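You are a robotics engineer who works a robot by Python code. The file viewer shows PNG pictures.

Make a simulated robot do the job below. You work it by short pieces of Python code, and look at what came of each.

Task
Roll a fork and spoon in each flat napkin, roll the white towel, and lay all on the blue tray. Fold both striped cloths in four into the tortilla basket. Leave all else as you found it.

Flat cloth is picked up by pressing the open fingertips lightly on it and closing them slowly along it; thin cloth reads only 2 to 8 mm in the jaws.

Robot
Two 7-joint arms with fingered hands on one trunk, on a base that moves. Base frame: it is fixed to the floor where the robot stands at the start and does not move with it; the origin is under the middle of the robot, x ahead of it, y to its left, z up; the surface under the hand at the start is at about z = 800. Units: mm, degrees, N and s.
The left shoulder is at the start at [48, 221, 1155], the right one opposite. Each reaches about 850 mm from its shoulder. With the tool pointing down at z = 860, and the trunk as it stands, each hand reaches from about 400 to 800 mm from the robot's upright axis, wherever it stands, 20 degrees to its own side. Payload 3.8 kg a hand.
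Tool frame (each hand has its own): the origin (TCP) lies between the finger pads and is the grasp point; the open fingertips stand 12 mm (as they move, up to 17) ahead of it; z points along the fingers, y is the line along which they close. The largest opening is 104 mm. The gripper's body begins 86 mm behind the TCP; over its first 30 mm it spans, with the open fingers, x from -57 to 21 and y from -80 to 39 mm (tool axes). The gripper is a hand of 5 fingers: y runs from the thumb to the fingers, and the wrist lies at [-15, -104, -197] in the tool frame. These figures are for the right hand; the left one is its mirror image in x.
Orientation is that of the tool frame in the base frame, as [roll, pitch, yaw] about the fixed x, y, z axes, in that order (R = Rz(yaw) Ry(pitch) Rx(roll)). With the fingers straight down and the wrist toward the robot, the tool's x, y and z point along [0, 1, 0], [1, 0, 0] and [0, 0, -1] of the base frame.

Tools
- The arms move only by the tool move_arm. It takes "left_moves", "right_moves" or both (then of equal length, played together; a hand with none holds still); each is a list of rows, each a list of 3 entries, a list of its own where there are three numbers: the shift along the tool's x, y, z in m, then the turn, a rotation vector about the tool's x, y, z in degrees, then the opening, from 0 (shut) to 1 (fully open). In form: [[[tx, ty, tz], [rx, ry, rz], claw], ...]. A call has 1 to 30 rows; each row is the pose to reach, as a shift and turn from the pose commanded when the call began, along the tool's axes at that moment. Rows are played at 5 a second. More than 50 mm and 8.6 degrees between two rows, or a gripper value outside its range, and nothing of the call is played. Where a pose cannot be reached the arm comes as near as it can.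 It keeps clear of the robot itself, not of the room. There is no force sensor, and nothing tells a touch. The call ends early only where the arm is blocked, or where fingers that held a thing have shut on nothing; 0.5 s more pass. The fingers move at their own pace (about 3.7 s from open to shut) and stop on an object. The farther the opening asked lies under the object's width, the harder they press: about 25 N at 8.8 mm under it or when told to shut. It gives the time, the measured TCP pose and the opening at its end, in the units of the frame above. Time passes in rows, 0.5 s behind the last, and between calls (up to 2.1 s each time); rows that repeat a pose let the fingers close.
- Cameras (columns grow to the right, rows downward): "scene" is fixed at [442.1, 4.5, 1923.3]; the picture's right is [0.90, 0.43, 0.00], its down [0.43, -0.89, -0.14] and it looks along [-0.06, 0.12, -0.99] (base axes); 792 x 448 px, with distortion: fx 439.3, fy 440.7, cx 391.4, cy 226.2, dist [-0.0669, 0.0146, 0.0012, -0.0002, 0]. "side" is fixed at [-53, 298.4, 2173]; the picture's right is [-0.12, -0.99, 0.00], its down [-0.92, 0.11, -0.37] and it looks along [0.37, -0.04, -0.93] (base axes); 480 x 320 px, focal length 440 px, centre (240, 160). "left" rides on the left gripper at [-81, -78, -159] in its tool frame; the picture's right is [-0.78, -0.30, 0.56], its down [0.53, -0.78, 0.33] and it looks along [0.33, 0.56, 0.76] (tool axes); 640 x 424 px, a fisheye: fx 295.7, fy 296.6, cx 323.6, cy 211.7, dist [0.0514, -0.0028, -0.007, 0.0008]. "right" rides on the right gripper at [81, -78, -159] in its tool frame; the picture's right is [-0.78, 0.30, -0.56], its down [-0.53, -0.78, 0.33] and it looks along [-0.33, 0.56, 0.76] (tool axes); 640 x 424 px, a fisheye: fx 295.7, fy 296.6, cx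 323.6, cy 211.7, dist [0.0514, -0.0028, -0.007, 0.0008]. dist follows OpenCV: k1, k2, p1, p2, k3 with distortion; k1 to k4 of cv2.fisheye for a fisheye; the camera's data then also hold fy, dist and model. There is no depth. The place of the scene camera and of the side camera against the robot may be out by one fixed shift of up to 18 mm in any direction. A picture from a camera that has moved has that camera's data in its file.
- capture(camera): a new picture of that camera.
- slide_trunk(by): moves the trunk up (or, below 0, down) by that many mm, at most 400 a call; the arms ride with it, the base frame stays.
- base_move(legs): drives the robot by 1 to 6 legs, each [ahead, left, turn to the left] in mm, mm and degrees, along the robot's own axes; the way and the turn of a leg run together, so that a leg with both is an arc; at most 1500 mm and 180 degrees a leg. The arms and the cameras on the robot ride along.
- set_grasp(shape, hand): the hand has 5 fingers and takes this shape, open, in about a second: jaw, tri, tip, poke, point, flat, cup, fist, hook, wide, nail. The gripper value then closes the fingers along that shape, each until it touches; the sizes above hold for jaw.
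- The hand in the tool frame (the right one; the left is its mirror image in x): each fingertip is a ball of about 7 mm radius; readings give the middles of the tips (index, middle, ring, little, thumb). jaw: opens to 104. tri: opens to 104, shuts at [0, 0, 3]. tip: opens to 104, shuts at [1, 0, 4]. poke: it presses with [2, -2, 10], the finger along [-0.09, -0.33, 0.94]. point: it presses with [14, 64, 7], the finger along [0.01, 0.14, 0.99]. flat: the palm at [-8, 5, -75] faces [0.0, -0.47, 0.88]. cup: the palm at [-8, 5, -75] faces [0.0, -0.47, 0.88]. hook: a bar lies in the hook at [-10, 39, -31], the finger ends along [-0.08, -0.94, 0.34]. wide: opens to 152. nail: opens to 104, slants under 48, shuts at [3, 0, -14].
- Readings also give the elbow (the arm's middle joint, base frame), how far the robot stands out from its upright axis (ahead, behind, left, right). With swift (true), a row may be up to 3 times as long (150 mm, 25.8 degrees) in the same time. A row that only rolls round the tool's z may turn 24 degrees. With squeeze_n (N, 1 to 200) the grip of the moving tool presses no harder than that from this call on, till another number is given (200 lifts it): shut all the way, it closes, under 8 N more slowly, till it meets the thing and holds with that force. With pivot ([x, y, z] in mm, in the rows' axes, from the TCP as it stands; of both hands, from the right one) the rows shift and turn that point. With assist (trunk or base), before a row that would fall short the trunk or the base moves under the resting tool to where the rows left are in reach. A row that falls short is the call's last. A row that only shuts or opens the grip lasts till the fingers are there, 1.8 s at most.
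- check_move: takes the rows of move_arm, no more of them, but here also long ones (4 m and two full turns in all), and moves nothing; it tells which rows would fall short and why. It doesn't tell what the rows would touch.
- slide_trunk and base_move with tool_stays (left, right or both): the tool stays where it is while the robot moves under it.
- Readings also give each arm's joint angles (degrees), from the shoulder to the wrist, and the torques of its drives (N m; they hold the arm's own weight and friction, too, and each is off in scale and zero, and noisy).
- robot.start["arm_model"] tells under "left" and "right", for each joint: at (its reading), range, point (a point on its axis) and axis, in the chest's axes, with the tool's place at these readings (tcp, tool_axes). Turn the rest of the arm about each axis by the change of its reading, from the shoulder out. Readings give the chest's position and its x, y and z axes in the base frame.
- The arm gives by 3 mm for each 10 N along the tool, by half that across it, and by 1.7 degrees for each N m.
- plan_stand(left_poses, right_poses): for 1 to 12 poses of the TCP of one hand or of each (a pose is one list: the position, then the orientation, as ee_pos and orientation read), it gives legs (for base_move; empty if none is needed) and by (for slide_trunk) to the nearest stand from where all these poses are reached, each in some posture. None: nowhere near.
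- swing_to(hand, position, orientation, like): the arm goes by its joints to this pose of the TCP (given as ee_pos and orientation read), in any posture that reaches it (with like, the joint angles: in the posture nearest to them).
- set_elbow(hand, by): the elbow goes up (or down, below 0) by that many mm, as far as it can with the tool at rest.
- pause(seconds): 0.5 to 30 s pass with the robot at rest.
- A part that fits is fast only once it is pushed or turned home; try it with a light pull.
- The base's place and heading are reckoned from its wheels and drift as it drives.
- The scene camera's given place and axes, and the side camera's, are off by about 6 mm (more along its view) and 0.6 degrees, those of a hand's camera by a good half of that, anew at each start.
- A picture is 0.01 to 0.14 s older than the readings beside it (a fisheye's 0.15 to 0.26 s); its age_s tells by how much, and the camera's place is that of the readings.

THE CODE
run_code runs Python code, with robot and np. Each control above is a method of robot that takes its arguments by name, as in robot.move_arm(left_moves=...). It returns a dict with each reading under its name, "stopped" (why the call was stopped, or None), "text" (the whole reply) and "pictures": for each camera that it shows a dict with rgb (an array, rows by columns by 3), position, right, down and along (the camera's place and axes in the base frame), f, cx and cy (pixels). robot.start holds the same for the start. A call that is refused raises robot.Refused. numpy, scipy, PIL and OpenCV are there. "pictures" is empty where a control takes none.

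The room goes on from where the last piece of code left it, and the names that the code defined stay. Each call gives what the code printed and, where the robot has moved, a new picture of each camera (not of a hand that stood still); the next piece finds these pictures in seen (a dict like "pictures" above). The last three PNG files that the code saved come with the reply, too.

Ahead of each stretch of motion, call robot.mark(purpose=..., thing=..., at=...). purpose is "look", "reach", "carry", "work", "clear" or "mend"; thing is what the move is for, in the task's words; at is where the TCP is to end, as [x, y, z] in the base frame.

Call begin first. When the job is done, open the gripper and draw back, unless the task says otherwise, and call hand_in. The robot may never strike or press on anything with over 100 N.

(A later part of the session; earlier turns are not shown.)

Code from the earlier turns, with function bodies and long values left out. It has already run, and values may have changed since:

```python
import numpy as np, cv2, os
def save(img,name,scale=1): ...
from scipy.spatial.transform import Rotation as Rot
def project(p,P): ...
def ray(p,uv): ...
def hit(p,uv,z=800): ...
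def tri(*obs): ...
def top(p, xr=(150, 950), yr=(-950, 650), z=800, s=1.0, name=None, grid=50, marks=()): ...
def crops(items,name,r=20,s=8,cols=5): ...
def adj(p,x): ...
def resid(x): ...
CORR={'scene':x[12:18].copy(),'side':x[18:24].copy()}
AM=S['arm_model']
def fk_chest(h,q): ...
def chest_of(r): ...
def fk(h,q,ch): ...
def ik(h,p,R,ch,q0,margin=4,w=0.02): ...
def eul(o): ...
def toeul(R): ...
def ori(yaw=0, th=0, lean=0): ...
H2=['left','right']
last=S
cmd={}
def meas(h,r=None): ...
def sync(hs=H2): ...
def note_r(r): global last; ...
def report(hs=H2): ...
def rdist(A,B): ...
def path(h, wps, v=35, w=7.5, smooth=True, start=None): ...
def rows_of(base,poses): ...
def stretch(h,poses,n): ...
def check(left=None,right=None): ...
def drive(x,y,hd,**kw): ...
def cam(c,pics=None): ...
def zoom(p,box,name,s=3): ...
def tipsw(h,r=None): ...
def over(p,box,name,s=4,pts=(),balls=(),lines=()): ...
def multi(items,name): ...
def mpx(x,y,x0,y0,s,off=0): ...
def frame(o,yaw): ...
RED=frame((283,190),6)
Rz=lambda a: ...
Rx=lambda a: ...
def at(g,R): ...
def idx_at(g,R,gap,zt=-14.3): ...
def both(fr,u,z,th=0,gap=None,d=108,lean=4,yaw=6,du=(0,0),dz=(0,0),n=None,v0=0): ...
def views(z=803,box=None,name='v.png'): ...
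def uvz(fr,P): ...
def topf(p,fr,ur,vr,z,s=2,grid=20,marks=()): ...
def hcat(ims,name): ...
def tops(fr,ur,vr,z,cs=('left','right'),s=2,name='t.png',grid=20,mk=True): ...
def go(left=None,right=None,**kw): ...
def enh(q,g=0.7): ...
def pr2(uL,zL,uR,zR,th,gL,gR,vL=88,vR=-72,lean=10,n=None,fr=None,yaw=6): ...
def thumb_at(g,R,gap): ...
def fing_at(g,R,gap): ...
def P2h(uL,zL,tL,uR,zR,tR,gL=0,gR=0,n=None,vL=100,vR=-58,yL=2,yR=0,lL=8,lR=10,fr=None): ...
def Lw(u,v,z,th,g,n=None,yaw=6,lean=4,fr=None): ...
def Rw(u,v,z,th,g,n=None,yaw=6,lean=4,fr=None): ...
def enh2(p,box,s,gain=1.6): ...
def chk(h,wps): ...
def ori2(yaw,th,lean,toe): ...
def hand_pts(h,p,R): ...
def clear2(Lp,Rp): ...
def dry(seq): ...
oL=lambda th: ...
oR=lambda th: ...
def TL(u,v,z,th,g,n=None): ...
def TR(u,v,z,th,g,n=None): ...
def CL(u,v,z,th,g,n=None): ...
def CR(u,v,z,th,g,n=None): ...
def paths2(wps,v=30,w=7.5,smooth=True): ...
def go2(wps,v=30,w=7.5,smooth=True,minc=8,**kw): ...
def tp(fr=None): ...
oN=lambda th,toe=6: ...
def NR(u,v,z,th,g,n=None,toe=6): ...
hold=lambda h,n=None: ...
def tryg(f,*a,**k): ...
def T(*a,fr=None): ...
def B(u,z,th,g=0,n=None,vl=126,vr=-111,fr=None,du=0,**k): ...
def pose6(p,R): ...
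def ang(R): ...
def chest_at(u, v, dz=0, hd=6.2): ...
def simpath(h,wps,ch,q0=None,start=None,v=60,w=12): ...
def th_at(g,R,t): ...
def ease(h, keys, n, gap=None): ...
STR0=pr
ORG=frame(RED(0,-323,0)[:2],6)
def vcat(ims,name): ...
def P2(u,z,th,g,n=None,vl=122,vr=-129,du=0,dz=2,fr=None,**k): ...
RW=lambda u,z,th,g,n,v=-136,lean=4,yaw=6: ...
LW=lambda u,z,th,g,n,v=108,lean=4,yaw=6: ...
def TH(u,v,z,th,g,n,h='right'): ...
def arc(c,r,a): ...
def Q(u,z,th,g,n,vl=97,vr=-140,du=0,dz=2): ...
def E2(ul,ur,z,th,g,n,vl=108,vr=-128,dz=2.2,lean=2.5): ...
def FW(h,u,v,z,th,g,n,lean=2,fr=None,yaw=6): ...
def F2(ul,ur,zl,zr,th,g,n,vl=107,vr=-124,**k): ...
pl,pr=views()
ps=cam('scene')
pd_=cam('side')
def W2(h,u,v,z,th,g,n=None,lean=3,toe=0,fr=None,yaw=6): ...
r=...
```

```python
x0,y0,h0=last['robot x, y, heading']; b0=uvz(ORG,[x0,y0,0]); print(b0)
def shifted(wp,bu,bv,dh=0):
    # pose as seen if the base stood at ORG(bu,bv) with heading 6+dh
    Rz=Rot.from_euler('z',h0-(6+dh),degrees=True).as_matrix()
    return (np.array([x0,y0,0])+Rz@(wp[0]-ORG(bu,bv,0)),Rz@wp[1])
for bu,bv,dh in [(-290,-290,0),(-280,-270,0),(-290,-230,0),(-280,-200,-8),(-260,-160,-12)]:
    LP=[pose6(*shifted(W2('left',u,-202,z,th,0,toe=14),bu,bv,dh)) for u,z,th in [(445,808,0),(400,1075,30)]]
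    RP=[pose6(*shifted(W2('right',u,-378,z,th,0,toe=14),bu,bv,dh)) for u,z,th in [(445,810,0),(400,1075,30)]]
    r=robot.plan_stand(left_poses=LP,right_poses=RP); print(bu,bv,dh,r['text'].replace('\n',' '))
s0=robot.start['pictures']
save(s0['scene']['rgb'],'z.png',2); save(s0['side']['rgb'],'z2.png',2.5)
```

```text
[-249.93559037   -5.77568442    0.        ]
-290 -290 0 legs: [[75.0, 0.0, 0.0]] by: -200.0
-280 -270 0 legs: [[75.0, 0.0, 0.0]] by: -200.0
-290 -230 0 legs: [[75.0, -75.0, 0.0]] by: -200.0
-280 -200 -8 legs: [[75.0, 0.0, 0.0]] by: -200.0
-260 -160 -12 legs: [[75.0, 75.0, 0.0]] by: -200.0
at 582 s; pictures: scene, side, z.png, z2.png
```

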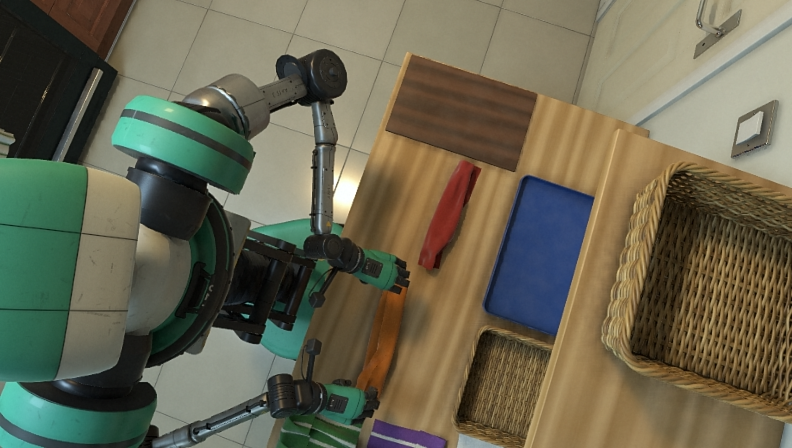

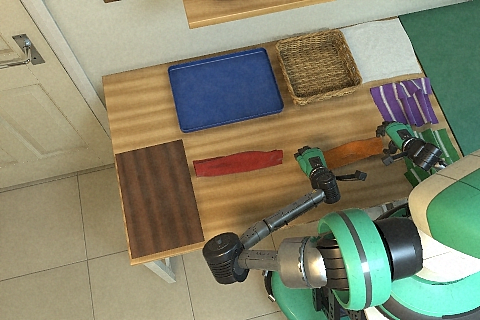

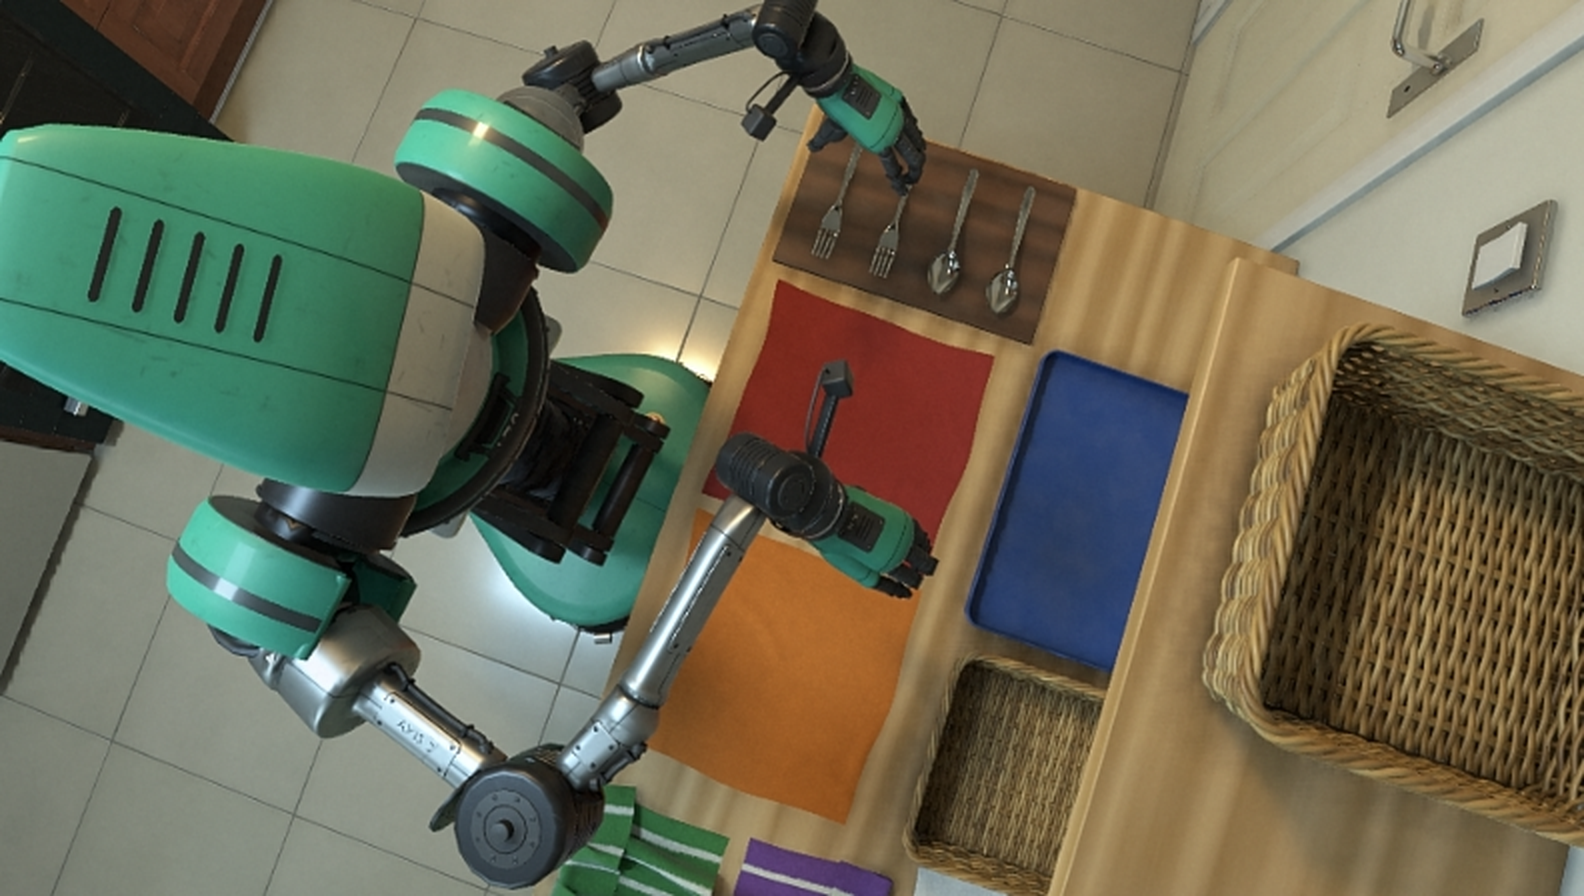

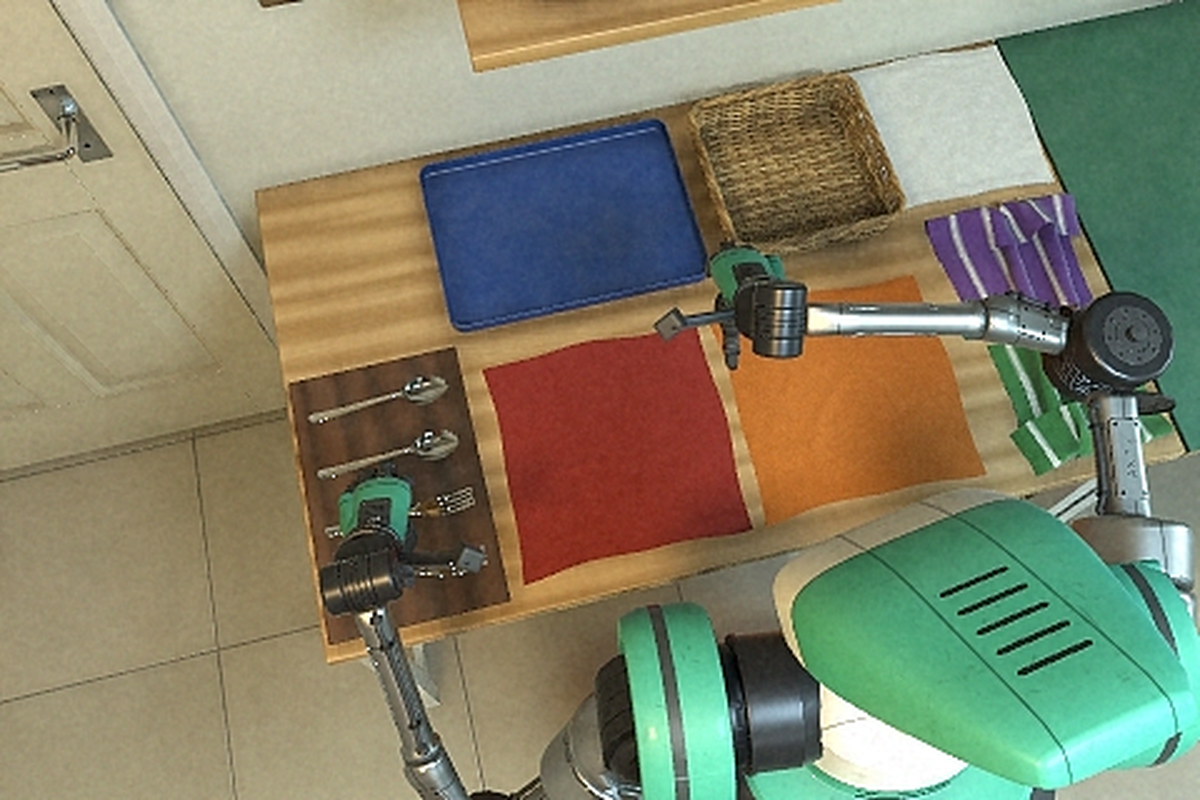

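```python
S0=adj(s0['scene'],CORR['scene']); D0=adj(s0['side'],CORR['side'])
def knee(p,a,b,base):
    x,y,hd=base; F=frame((x,y),hd)
    for z in (450,550,650,750,850):
        A=uvz(F,hit(p,a,z)); B=uvz(F,hit(p,b,z)); print(z,A.round(0),B.round(0),'mid',((A+B)/2).round(0),'w',round(A[1]-B[1]))
print('start lower'); knee(S0,(335,214),(303,283),(-6.9,4,-0.2))
print('start upper'); knee(S0,(322,194),(280,280),(-6.9,4,-0.2))
print('now lower'); knee(ps,(331,259),(294,330),(68.8,-163.1,5.7))
print('now upper'); knee(ps,(296,243),(258,344),(68.8,-163.1,5.7))
zoom(D0,(400,170,480,230),'z.png',12)
for uv in [(425,207),(437,194),(430,207)]:
    print(uv,[uvz(ORG,hit(D0,uv,z)).round(0).tolist() for z in (0,200,400,600,700)])
print('left leg',[uvz(RED,hit(pd_,uv,0)).round(0).tolist() for uv in [(169,283),(176,281)]],[uvz(RED,hit(pd_,(143,264),z)).round(0).tolist() for z in (600,700,750)])
```

```text
start lower
450 [162. 124. 450.] [ 170. -130.  450.] mid [166.  -3. 450.] w 255
550 [181. 115. 550.] [ 188. -122.  550.] mid [185.  -3. 550.] w 237
650 [200. 106. 650.] [ 207. -114.  650.] mid [204.  -4. 650.] w 220
750 [219.  97. 750.] [ 226. -105.  750.] mid [222.  -4. 750.] w 203
850 [239.  88. 850.] [244. -97. 850.] mid [241.  -4. 850.] w 186
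start upper
450 [ 90. 167. 450.] [  95. -155.  450.] mid [ 93.   6. 450.] w 322
550 [114. 155. 550.] [ 119. -145.  550.] mid [117.   5. 550.] w 300
650 [138. 143. 650.] [ 143. -135.  650.] mid [140.   4. 650.] w 278
750 [162. 131. 750.] [ 166. -125.  750.] mid [164.   3. 750.] w 257
850 [186. 119. 850.] [ 190. -115.  850.] mid [188.   2. 850.] w 235
now lower
450 [157. 133. 450.] [ 124. -127.  450.] mid [140.   3. 450.] w 261
550 [172. 133. 550.] [ 141. -110.  550.] mid [157.  11. 550.] w 243
650 [187. 132. 650.] [159. -94. 650.] mid [173.  19. 650.] w 225
750 [203. 131. 750.] [177. -77. 750.] mid [190.  27. 750.] w 208
850 [218. 130. 850.] [194. -60. 850.] mid [206.  35. 850.] w 190
now upper
450 [ 26. 143. 450.] [  28. -211.  450.] mid [ 27. -34. 450.] w 354
550 [ 50. 142. 550.] [  52. -189.  550.] mid [ 51. -23. 550.] w 330
650 [ 74. 140. 650.] [  76. -166.  650.] mid [ 75. -13. 650.] w 306
750 [ 98. 139. 750.] [ 100. -144.  750.] mid [ 99.  -2. 750.] w 282
850 [122. 137. 850.] [ 124. -121.  850.] mid [123.   8. 850.] w 258
(425, 207) [[64.0, -622.0, 0.0], [28.0, -523.0, 200.0], [-7.0, -424.0, 400.0], [-43.0, -325.0, 600.0], [-60.0, -275.0, 700.0]]
(437, 194) [[116.0, -709.0, 0.0], [75.0, -602.0, 200.0], [35.0, -495.0, 400.0], [-5.0, -388.0, 600.0], [-25.0, -335.0, 700.0]]
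(430, 207) [[58.0, -647.0, 0.0], [23.0, -546.0, 200.0], [-12.0, -444.0, 400.0], [-47.0, -343.0, 600.0], [-64.0, -292.0, 700.0]]
left leg [[-17.0, 398.0, 0.0], [-15.0, 364.0, 0.0]] [[-16.0, 404.0, 600.0], [-36.0, 387.0, 700.0], [-46.0, 378.0, 750.0]]
at 582 s; pictures: z.png
```

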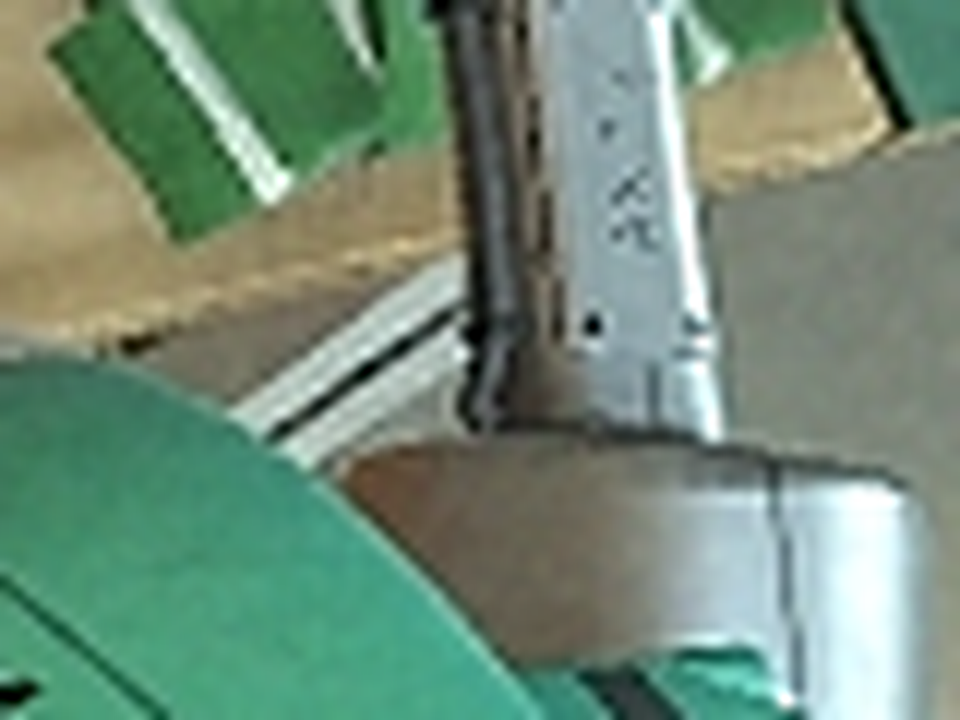

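```python
def chest2(bu,bv,tr,hd=6,fr=None):
    # tr: trunk offset from the start height
    b=(fr or ORG)(bu,bv,0); a=15.3-35.8*tr/130; pit=7.58-6.16*tr/130
    Rz=Rot.from_euler('z',hd,degrees=True).as_matrix()
    return (b+Rz@np.array([a,0,1160.2+tr*1.019]),Rz@Rot.from_euler('y',pit,degrees=True).as_matrix())
for tr in (0,-40,-70):
  ch=chest2(-285,-275,tr); out=[]
  for h,v in (('left',-202),('right',-378)):
    st=list(W2(h,290,v,930,15,40,toe=14))
    w,mm,o=simpath(h,[W2(h,400,v,880,10,40,toe=14),W2(h,448,v,808,1,40,toe=14)],ch,start=st)
    out.append((round(w,1),round(mm,1),o[0][0],o[-1][0]))
  print(tr,out)
print(AM['left']['range'])
robot.mark(purpose="reach",thing="white towel",at=ORG(445,-290,812).tolist())
b=ORG(-287,-275,0); r=drive(b[0],b[1],6.0); print(uvz(ORG,[*last['robot x, y, heading'][:2],0]))
report()
```

```text
0 [(np.float64(0.0), np.float64(29.9), array([ 61.,  35., -57., 102.,  29., -66.,  43.]), array([ 72.,   7., -57.,  37.,  47., -48.,  12.])), (np.float64(0.0), np.float64(27.1), array([ 41.,  22., -29., 104.,  20., -73.,  20.]), array([ 65.,   4., -30.,  40.,  29., -54.,   2.]))]
-40 [(np.float64(0.0), np.float64(35.2), array([ 64.,  36., -54., 106.,  32., -72.,  42.]), array([ 74.,  12., -55.,  50.,  44., -56.,  18.])), (np.float64(0.0), np.float64(30.0), array([ 45.,  21., -27., 108.,  22., -80.,  20.]), array([ 65.,   7., -29.,  52.,  28., -63.,   5.]))]
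-70 [(np.float64(0.0), np.float64(35.6), array([ 68.,  35., -51., 108.,  34., -77.,  41.]), array([ 75.,  15., -54.,  56.,  44., -61.,  20.])), (np.float64(0.0), np.float64(29.5), array([ 49.,  21., -26., 110.,  23., -86.,  20.]), array([ 66.,   8., -28.,  58.,  27., -68.,   7.]))]
[[-66.0, 170.0], [-23.0, 147.0], [-147.0, 147.0], [2.0, 144.0], [-164.0, 164.0], [-115.0, 115.0], [-172.0, 172.0]]
base [62.7, -430.8, 6.3] None
[-283.98444355 -271.37157219    0.        ]
left t 585.0 pos [ 403.6 -278.9  891.4] err [0. 0. 0.] rot err [0. 0. 0.] gap 39.9 
   q [24.0, 53.8, -69.0, 130.7, -5.1, -72.3, 80.2] elb [115.0, 16.1, 1116.9] 
   tq [7.48, 3.63, 4.69, 4.64, -0.86, -0.02, -0.03] 
   tips [[-5.4, 27.0, 4.1], [12.1, 26.2, 4.1], [28.1, 27.2, 0.8], [42.0, 29.3, -12.1], [1.0, -27.6, 3.4]]
right t 585.0 pos [ 454.9 -518.7  894.3] err [0. 0. 0.] rot err [0. 0. 0.] gap 41.0 
   q [-6.5, 33.7, -31.7, 128.1, -7.1, -67.6, 48.5] elb [110.9, -800.1, 1039.0] 
   tq [2.87, 3.11, 3.63, 4.21, -0.64, 0.25, 0.0] 
   tips [[6.1, 27.1, 4.7], [-11.5, 26.7, 4.4], [-28.5, 27.9, 0.9], [-43.4, 29.7, -11.4], [-1.5, -27.0, 1.6]]
at 585 s; pictures: scene, right, left, side
```

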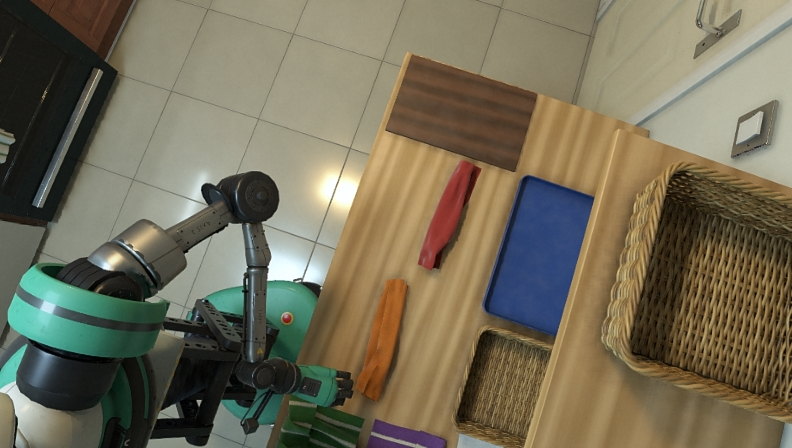

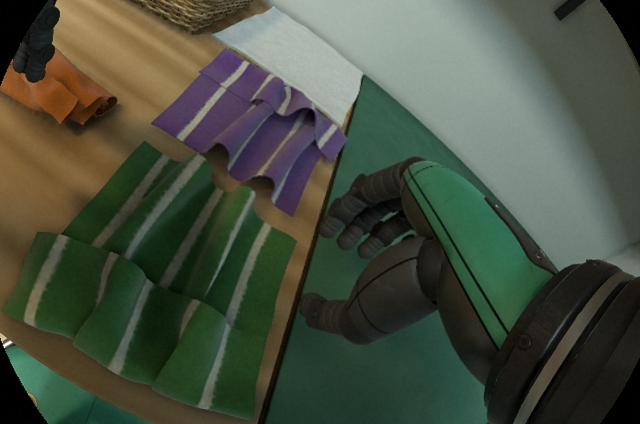

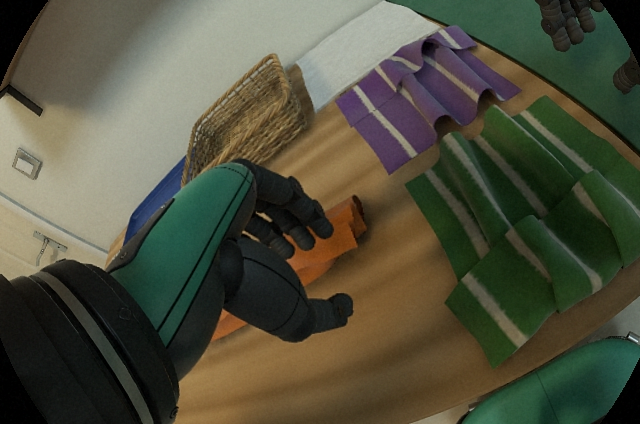

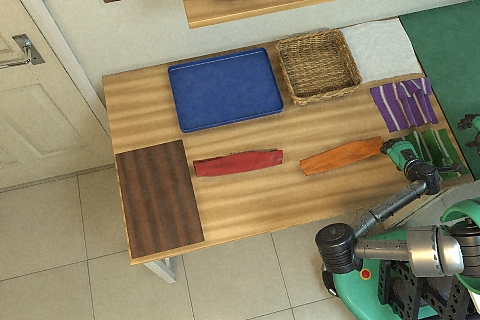

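```python
STR1=dict(left=cam('left'),right=cam('right'),side=cam('side'),scene=cam('scene'))
go2([[W2('left',180,-200,900,10,44,3,toe=8),W2('right',190,-410,902,10,44,3,toe=8)],[W2('left',330,-208,895,10,46,5,toe=14),W2('right',330,-382,897,10,46,5,toe=14)]],quiet=True)
r=robot.slide_trunk(by=-170,tool_stays='both'); note_r(r); print(r['stopped'],r['chest position'],r['chest axes'],r['trunk travel left (down, up)']); report()
sync()
tops(ORG,(330,560),(-450,-110),803,s=2.5)
```

```text
None [84.7, -430.5, 1120.5] [[0.9779, 0.1083, -0.1789], [-0.1101, 0.9939, 0.0], [0.1778, 0.0197, 0.9839]] [-193.0, 263.0]
left t 590.7 pos [ 666.6 -302.7  895.8] err [-0.1  0.9  0.8] rot err [-0.1 -0.2  0.1] gap 44.8 
   q [69.2, 34.3, -58.9, 101.1, 35.8, -70.0, 43.4] elb [309.0, -39.1, 994.9] 
   tq [14.98, 1.41, 7.31, 2.55, -0.66, 0.63, 0.0] 
   tips [[-6.3, 30.5, 3.7], [11.1, 30.3, 3.9], [27.6, 30.1, -0.1], [41.7, 32.0, -12.0], [0.3, -29.9, 3.3]]
right t 590.7 pos [ 684.8 -475.2  898.2] err [-0.1  1.4  1.2] rot err [-0.4 -0.   0.2] gap 46.4 
   q [49.2, 24.6, -30.3, 103.7, 26.1, -79.3, 22.2] elb [349.0, -731.9, 918.0] 
   tq [10.12, 1.85, 6.57, 2.98, -0.46, 0.37, 0.02] 
   tips [[7.2, 29.4, 3.9], [-10.3, 30.5, 3.5], [-28.2, 30.0, 0.8], [-43.3, 31.5, -12.0], [0.2, -29.0, 2.4]]
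at 591 s; pictures: scene, right, left, side, t.png
```

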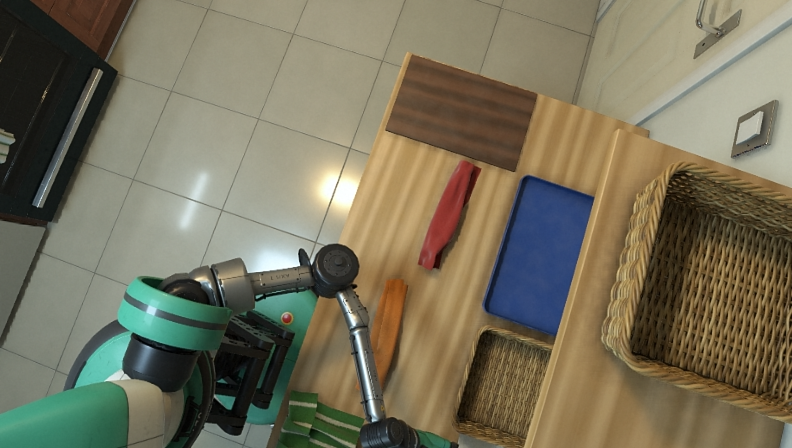

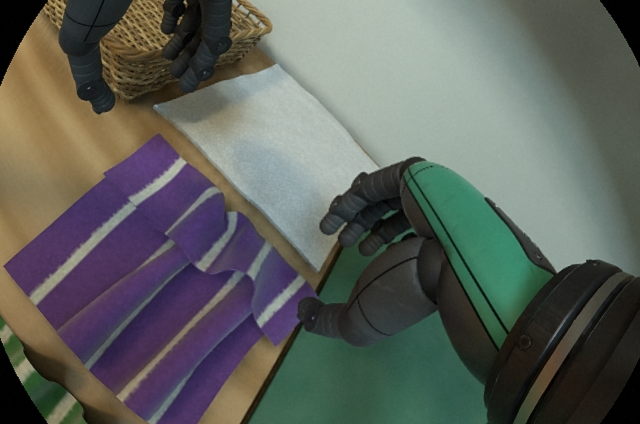

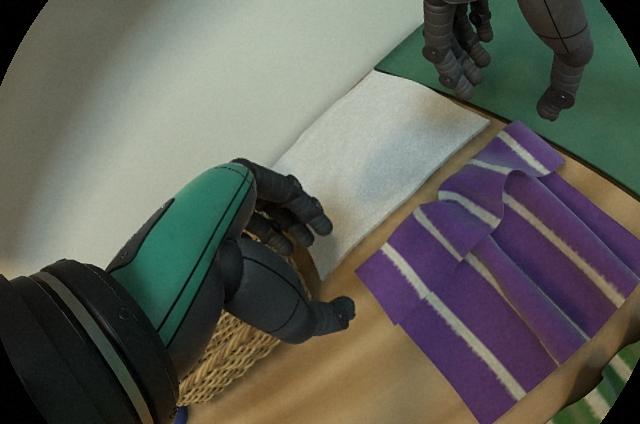

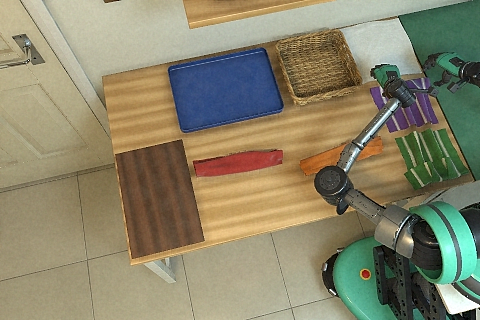

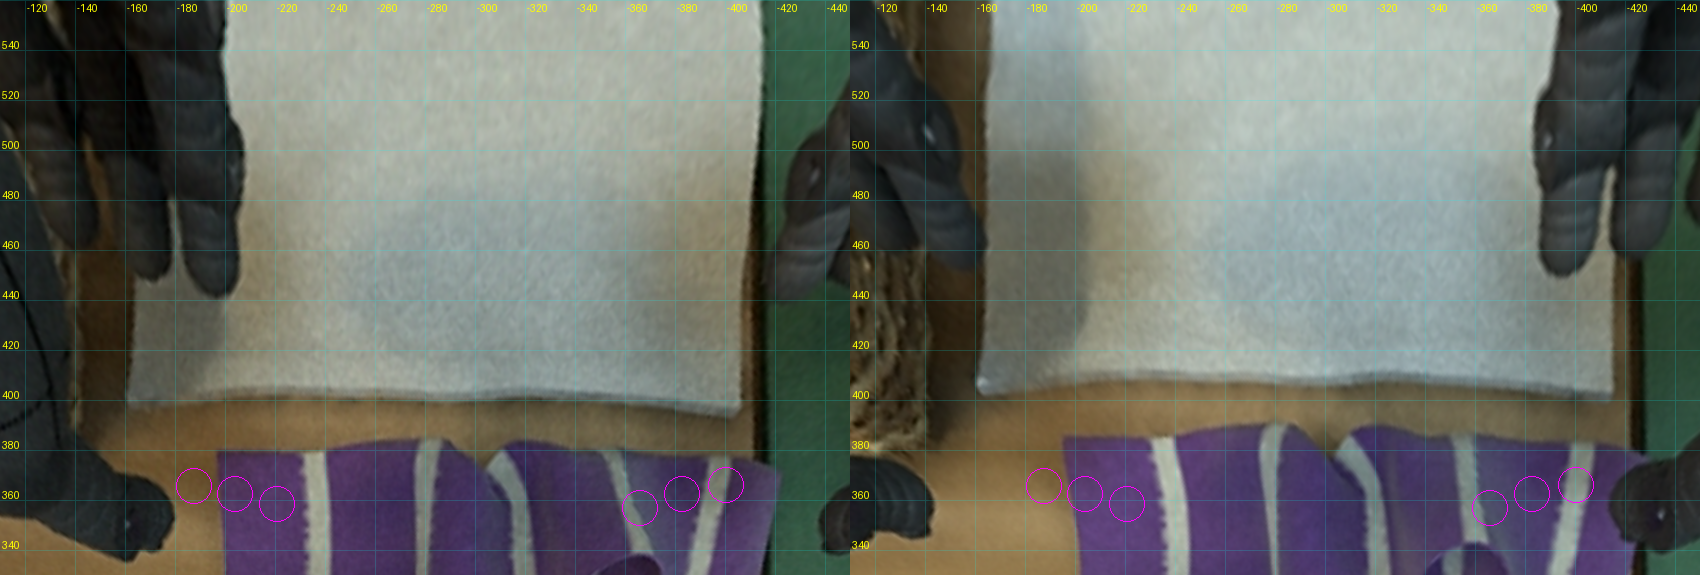

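```python
def TW(u,z,th,g,n,vl=-210,vr=-384,dz=2.2,fr=None,du=0,toe=15): return [W2('left',u+du,vl,z,th,g,n,lean=1.5,toe=toe,fr=fr),W2('right',u-du,vr,z+dz,th,g,n,lean=2.5,toe=toe,fr=fr)]
print(clear2(*TW(437,812,2,46,1)))
go2([TW(410,880,6,46,4),TW(436,850,3,46,3),TW(437,828,2,46,3)],quiet=True,squeeze_n=4)
tp(ORG); report()
tops(ORG,(330,560),(-450,-110),805,s=2.5)
pl,pr=views()
```

```text
16.052964723061365
left [[465.3, -224.2, 823.7], [469.7, -207.4, 823.3], [473.8, -191.4, 827.0], [408.8, -202.0, 822.6]]
right [[463.7, -369.7, 826.2], [469.2, -386.3, 826.0], [473.3, -403.9, 828.0], [409.0, -391.5, 825.6]]
left t 593.1 pos [ 773.8 -294.4  826.6] err [ 0.5  0.  -1.4] rot err [ 0.2  0.5 -0.3] gap 44.8 
   q [76.3, 13.4, -59.1, 54.4, 44.8, -58.1, 20.6] elb [363.9, -134.2, 1010.1] 
   tq [18.86, -0.07, 5.26, 3.8, -0.32, 0.72, 0.02] 
   tips [[-6.3, 30.5, 3.7], [11.1, 30.3, 3.9], [27.6, 30.1, -0.1], [41.7, 32.0, -12.0], [0.3, -29.9, 3.3]]
right t 593.1 pos [ 791.6 -467.8  828.9] err [ 0.1 -0.4 -1.3] rot err [ 0.2  0.2 -0.2] gap 46.4 
   q [64.6, 11.9, -32.4, 59.6, 31.1, -65.5, 7.4] elb [400.8, -662.8, 965.1] 
   tq [13.89, 0.04, 4.29, 3.98, -0.29, 0.29, 0.01] 
   tips [[7.2, 29.4, 3.9], [-10.3, 30.5, 3.5], [-28.2, 30.0, 0.8], [-43.3, 31.5, -12.0], [0.2, -29.0, 2.4]]
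at 593 s; pictures: scene, right, left, side, t.png, v.png
```

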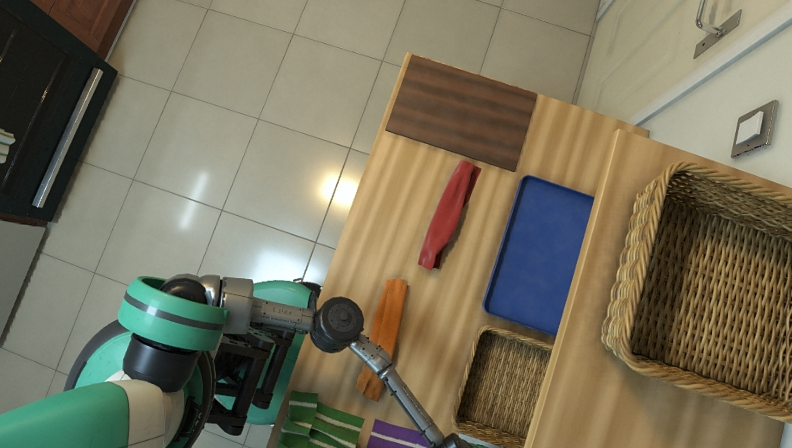

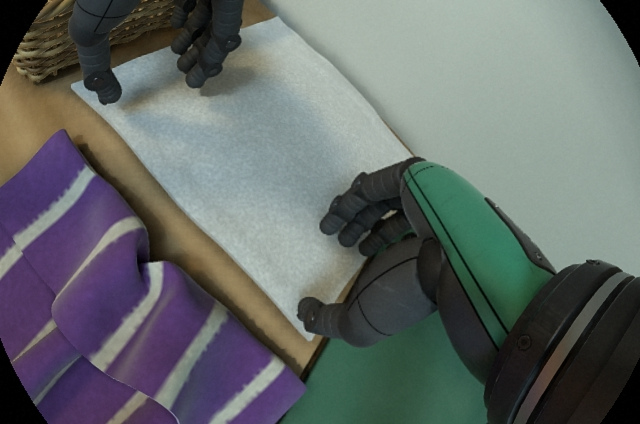

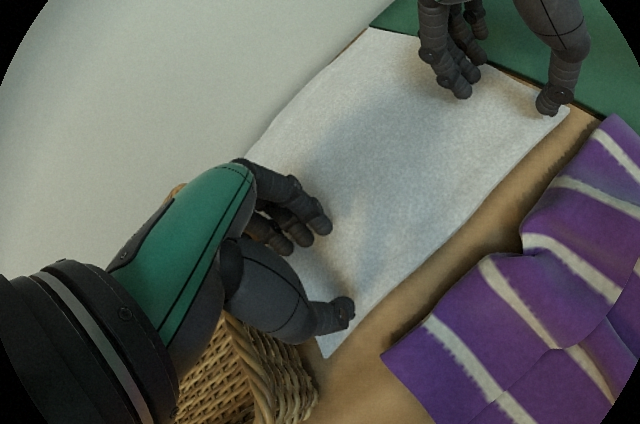

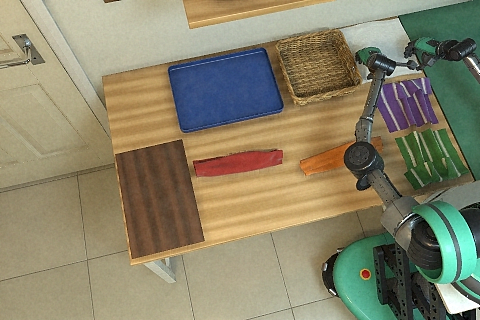

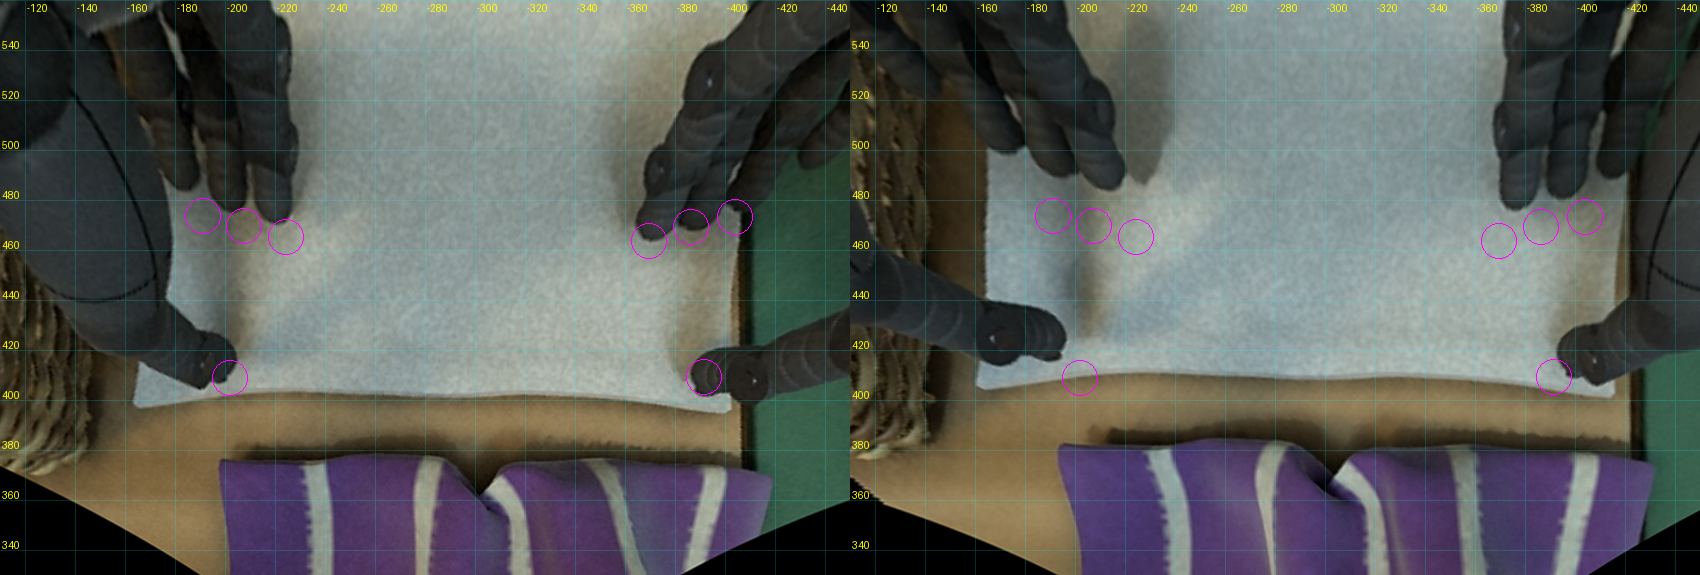

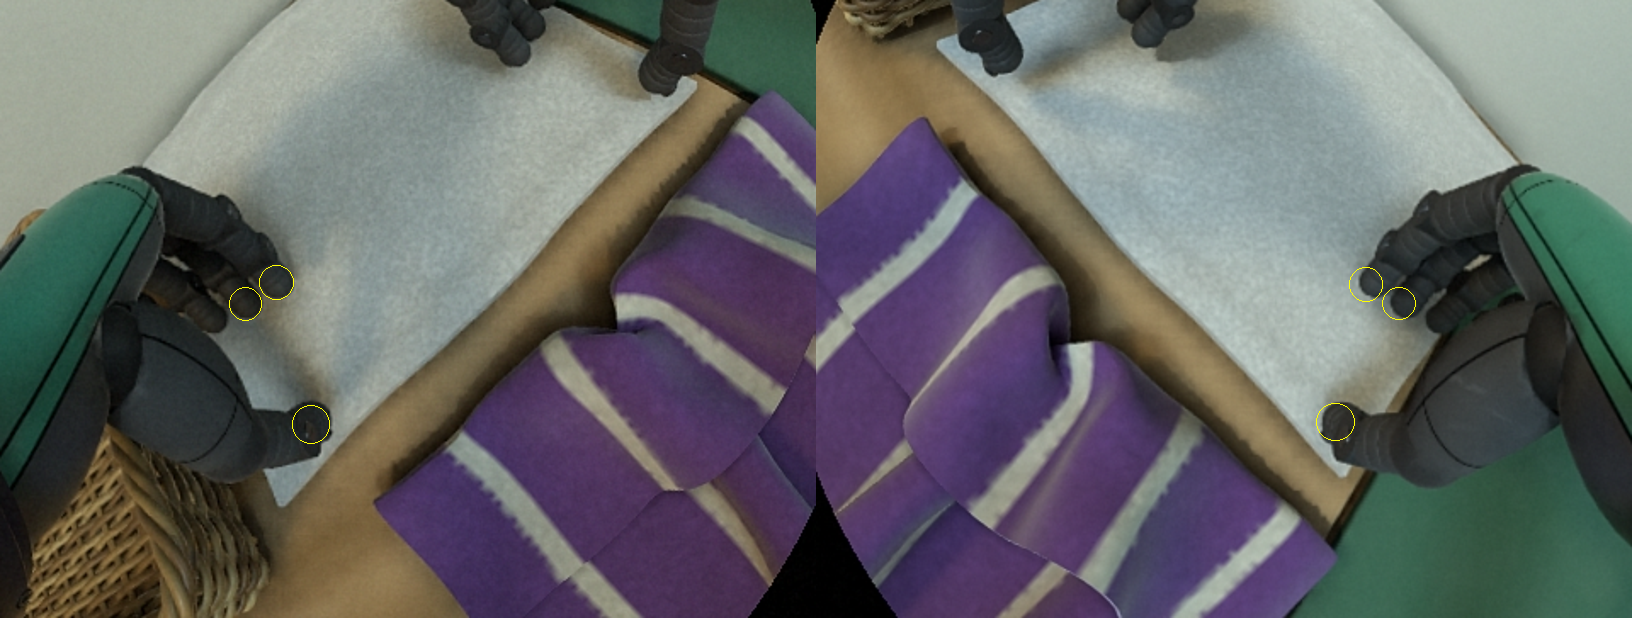

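```python
def press(mk,z0,dzr=2.2,step=1.6,want=1.0,zmin=803,base=None,hs=H2):
    # mk(zl,zr,n)->[Lwp,Rwp]; lowers each hand till it lags by `want` mm
    zl=z0; zr=z0+dzr; n=3
    base=base or {h:(meas(h)[0]-cmd[h][0])[2] for h in H2}
    while True:
        w=mk(zl,zr,n); go(path('left',[w[0]]) if 'left' in hs else None,path('right',[w[1]]) if 'right' in hs else None,quiet=True)
        e={h:(meas(h)[0]-cmd[h][0])[2]-base[h] for h in H2}
        print(round(zl,1),round(zr,1),{h:round(e[h],1) for h in hs},[last[h+'_joint torques'][0] for h in hs])
        dl=0 if ('left' not in hs or e['left']>=want) else (step if e['left']<0.5 else want-e['left']+0.4)
        dr=0 if ('right' not in hs or e['right']>=want) else (step if e['right']<0.5 else want-e['right']+0.4)
        if (dl==0 and dr==0) or min(zl-dl,zr-dr)<zmin: return zl,zr
        zl-=dl; zr-=dr; n=1
go2([TW(437,816,2,46,2,vr=-382),TW(437,812,2,46,2,vr=-382)],quiet=True)
report(); tp(ORG)
```

```text
left t 594.3 pos [ 773.1 -294.7  810.6] err [-0.2 -0.3 -1.4] rot err [ 0.1  0.4 -0.2] gap 44.8 
   q [75.1, 12.8, -59.3, 52.9, 44.2, -56.2, 20.4] elb [362.1, -137.1, 1004.1] 
   tq [19.14, -0.44, 4.99, 3.49, -0.22, 0.55, -0.04] 
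   tips [[-6.3, 30.5, 3.7], [11.1, 30.3, 3.9], [27.6, 30.1, -0.1], [41.7, 32.0, -12.0], [0.3, -29.9, 3.3]]
right t 594.3 pos [ 791.7 -466.   814.8] err [ 0.4 -0.5  0.6] rot err [ 0.1  0.1 -0.1] gap 46.0 
   q [64.0, 11.3, -32.7, 58.0, 30.7, -63.5, 7.1] elb [398.8, -659.8, 962.1] 
   tq [11.94, -0.86, 2.92, 2.22, -0.23, -0.03, -0.04] 
   tips [[7.2, 29.4, 3.9], [-10.3, 30.5, 3.5], [-28.2, 30.0, 0.8], [-43.3, 31.5, -12.0], [-0.7, -30.2, 2.9]]
left [[464.6, -224.4, 807.8], [469.0, -207.6, 807.3], [473.0, -191.5, 811.1], [408.1, -202.2, 806.5]]
right [[464.0, -367.9, 812.1], [469.5, -384.5, 811.9], [473.6, -402.0, 814.0], [408.4, -390.9, 810.9]]
at 594 s; pictures: scene, right, left, side
```

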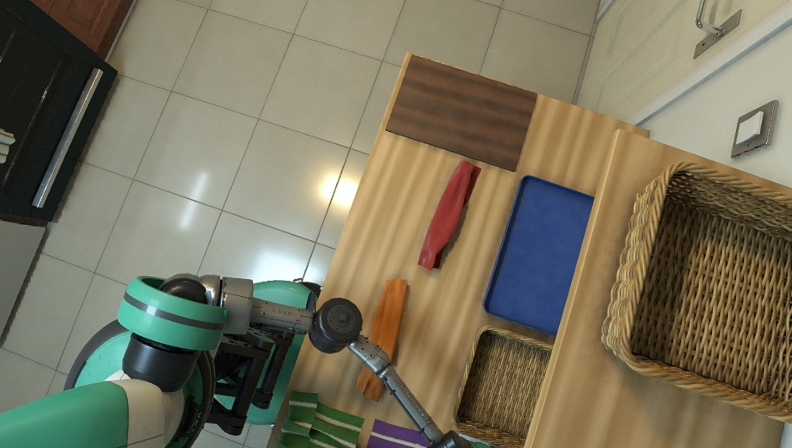

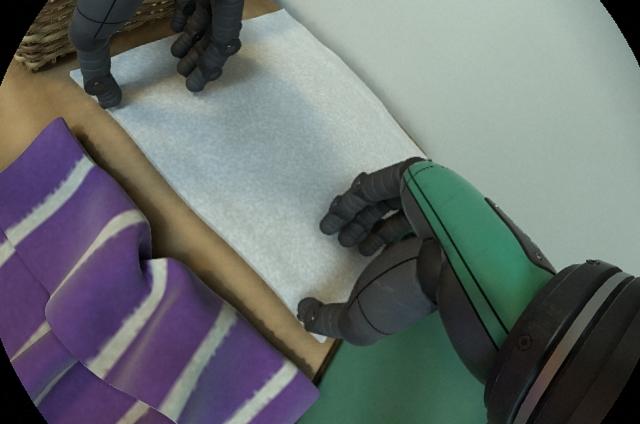

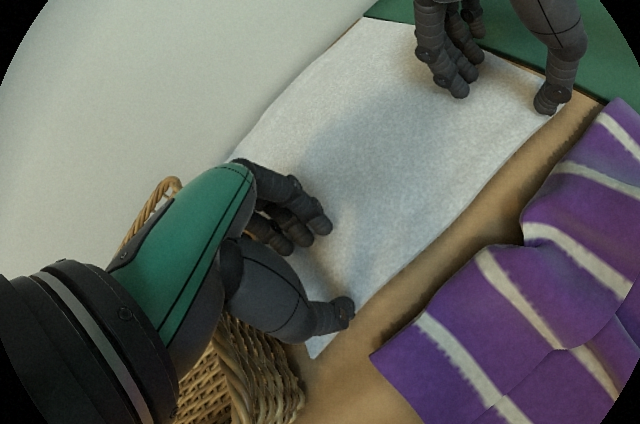

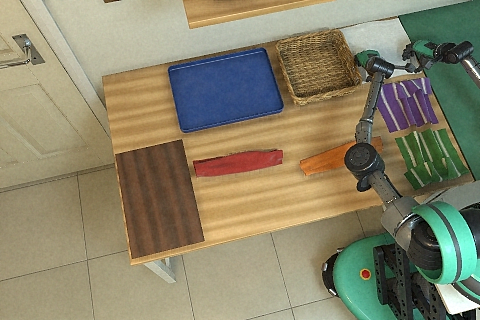

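```python
zl,zr=press(lambda zl,zr,n:[TW(437.5,zl,1.2,46,n)[0],None],809.2,step=1.8,want=1.5,base={'left':-1.4,'right':-1.3},hs=['left'])
report(); tp(ORG)
pl,pr=views()
```

```text
809.2 811.4 {'left': np.float64(1.6)} [17.85]
left t 595.1 pos [ 773.5 -294.4  809.4] err [-0.3 -0.1  0.2] rot err [ 0.1  0.  -0.3] gap 45.6 
   q [75.3, 12.4, -59.1, 51.9, 44.7, -56.2, 19.7] elb [363.1, -138.9, 1005.0] 
   tq [17.85, -0.38, 4.49, 2.9, -0.09, 0.38, -0.07] 
   tips [[-6.3, 30.5, 3.7], [11.1, 30.3, 3.9], [27.6, 30.1, -0.1], [41.7, 32.0, -12.0], [0.7, -31.1, 2.5]]
right t 595.1 pos [ 791.7 -466.1  814.7] err [ 0.4 -0.6  0.5] rot err [ 0.1  0.2 -0.1] gap 46.4 
   q [64.0, 11.3, -32.7, 57.9, 30.7, -63.5, 7.1] elb [398.8, -659.8, 962.1] 
   tq [11.24, -0.65, 3.11, 2.57, -0.18, 0.05, -0.03] 
   tips [[7.2, 29.4, 3.9], [-10.3, 30.5, 3.5], [-28.2, 30.0, 0.8], [-43.3, 31.5, -12.0], [0.0, -30.8, 2.5]]
left [[465.0, -224.2, 806.4], [469.4, -207.4, 805.9], [473.5, -191.3, 809.5], [407.4, -201.2, 806.3]]
right [[463.9, -368.0, 812.0], [469.5, -384.6, 811.8], [473.6, -402.1, 813.8], [407.6, -390.5, 811.2]]
at 595 s; pictures: scene, side, v.png
```

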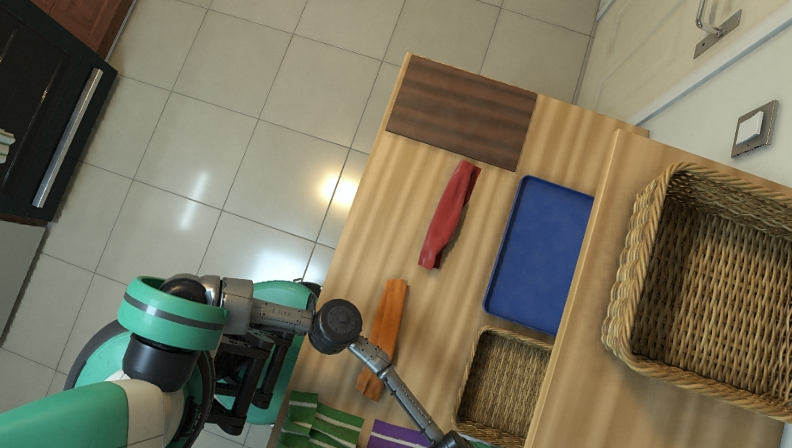

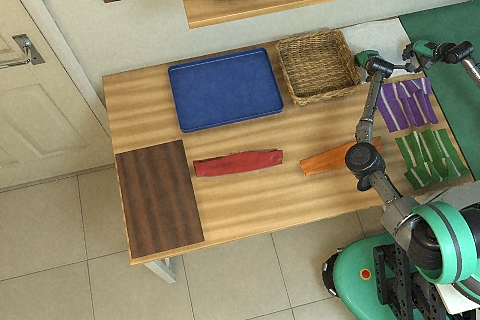

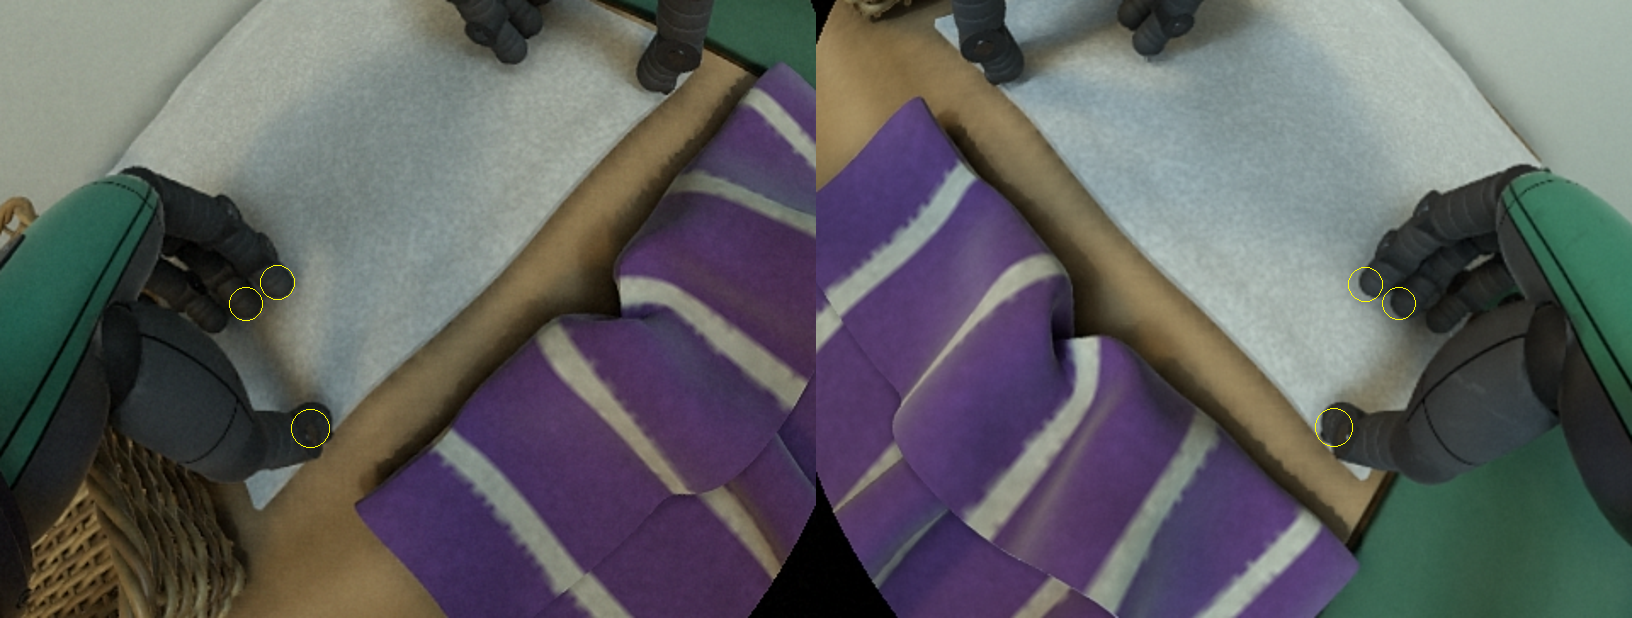

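```python
robot.mark(purpose="work",thing="white towel",at=ORG(437,-296,812).tolist())
go2([TW(437.5,809.2,1.8,0,1,vl=-211,vr=-381.5,dz=5),TW(437.5,809.2,1.8,0,6,vl=-211,vr=-381.5,dz=5)],quiet=True,squeeze_n=4)
tp(ORG); print(last['left_finger_gap'],last['right_finger_gap'])
pl,pr=views()
```

```text
left [[439.4, -220.4, 805.5], [443.9, -202.8, 805.4], [445.2, -185.6, 809.6], [424.3, -208.3, 805.2]]
right [[442.8, -373.5, 810.6], [445.7, -389.7, 810.9], [445.9, -407.3, 813.7], [425.3, -384.1, 811.2]]
0.0 0.0
at 597 s; pictures: scene, right, left, side, v.png
```

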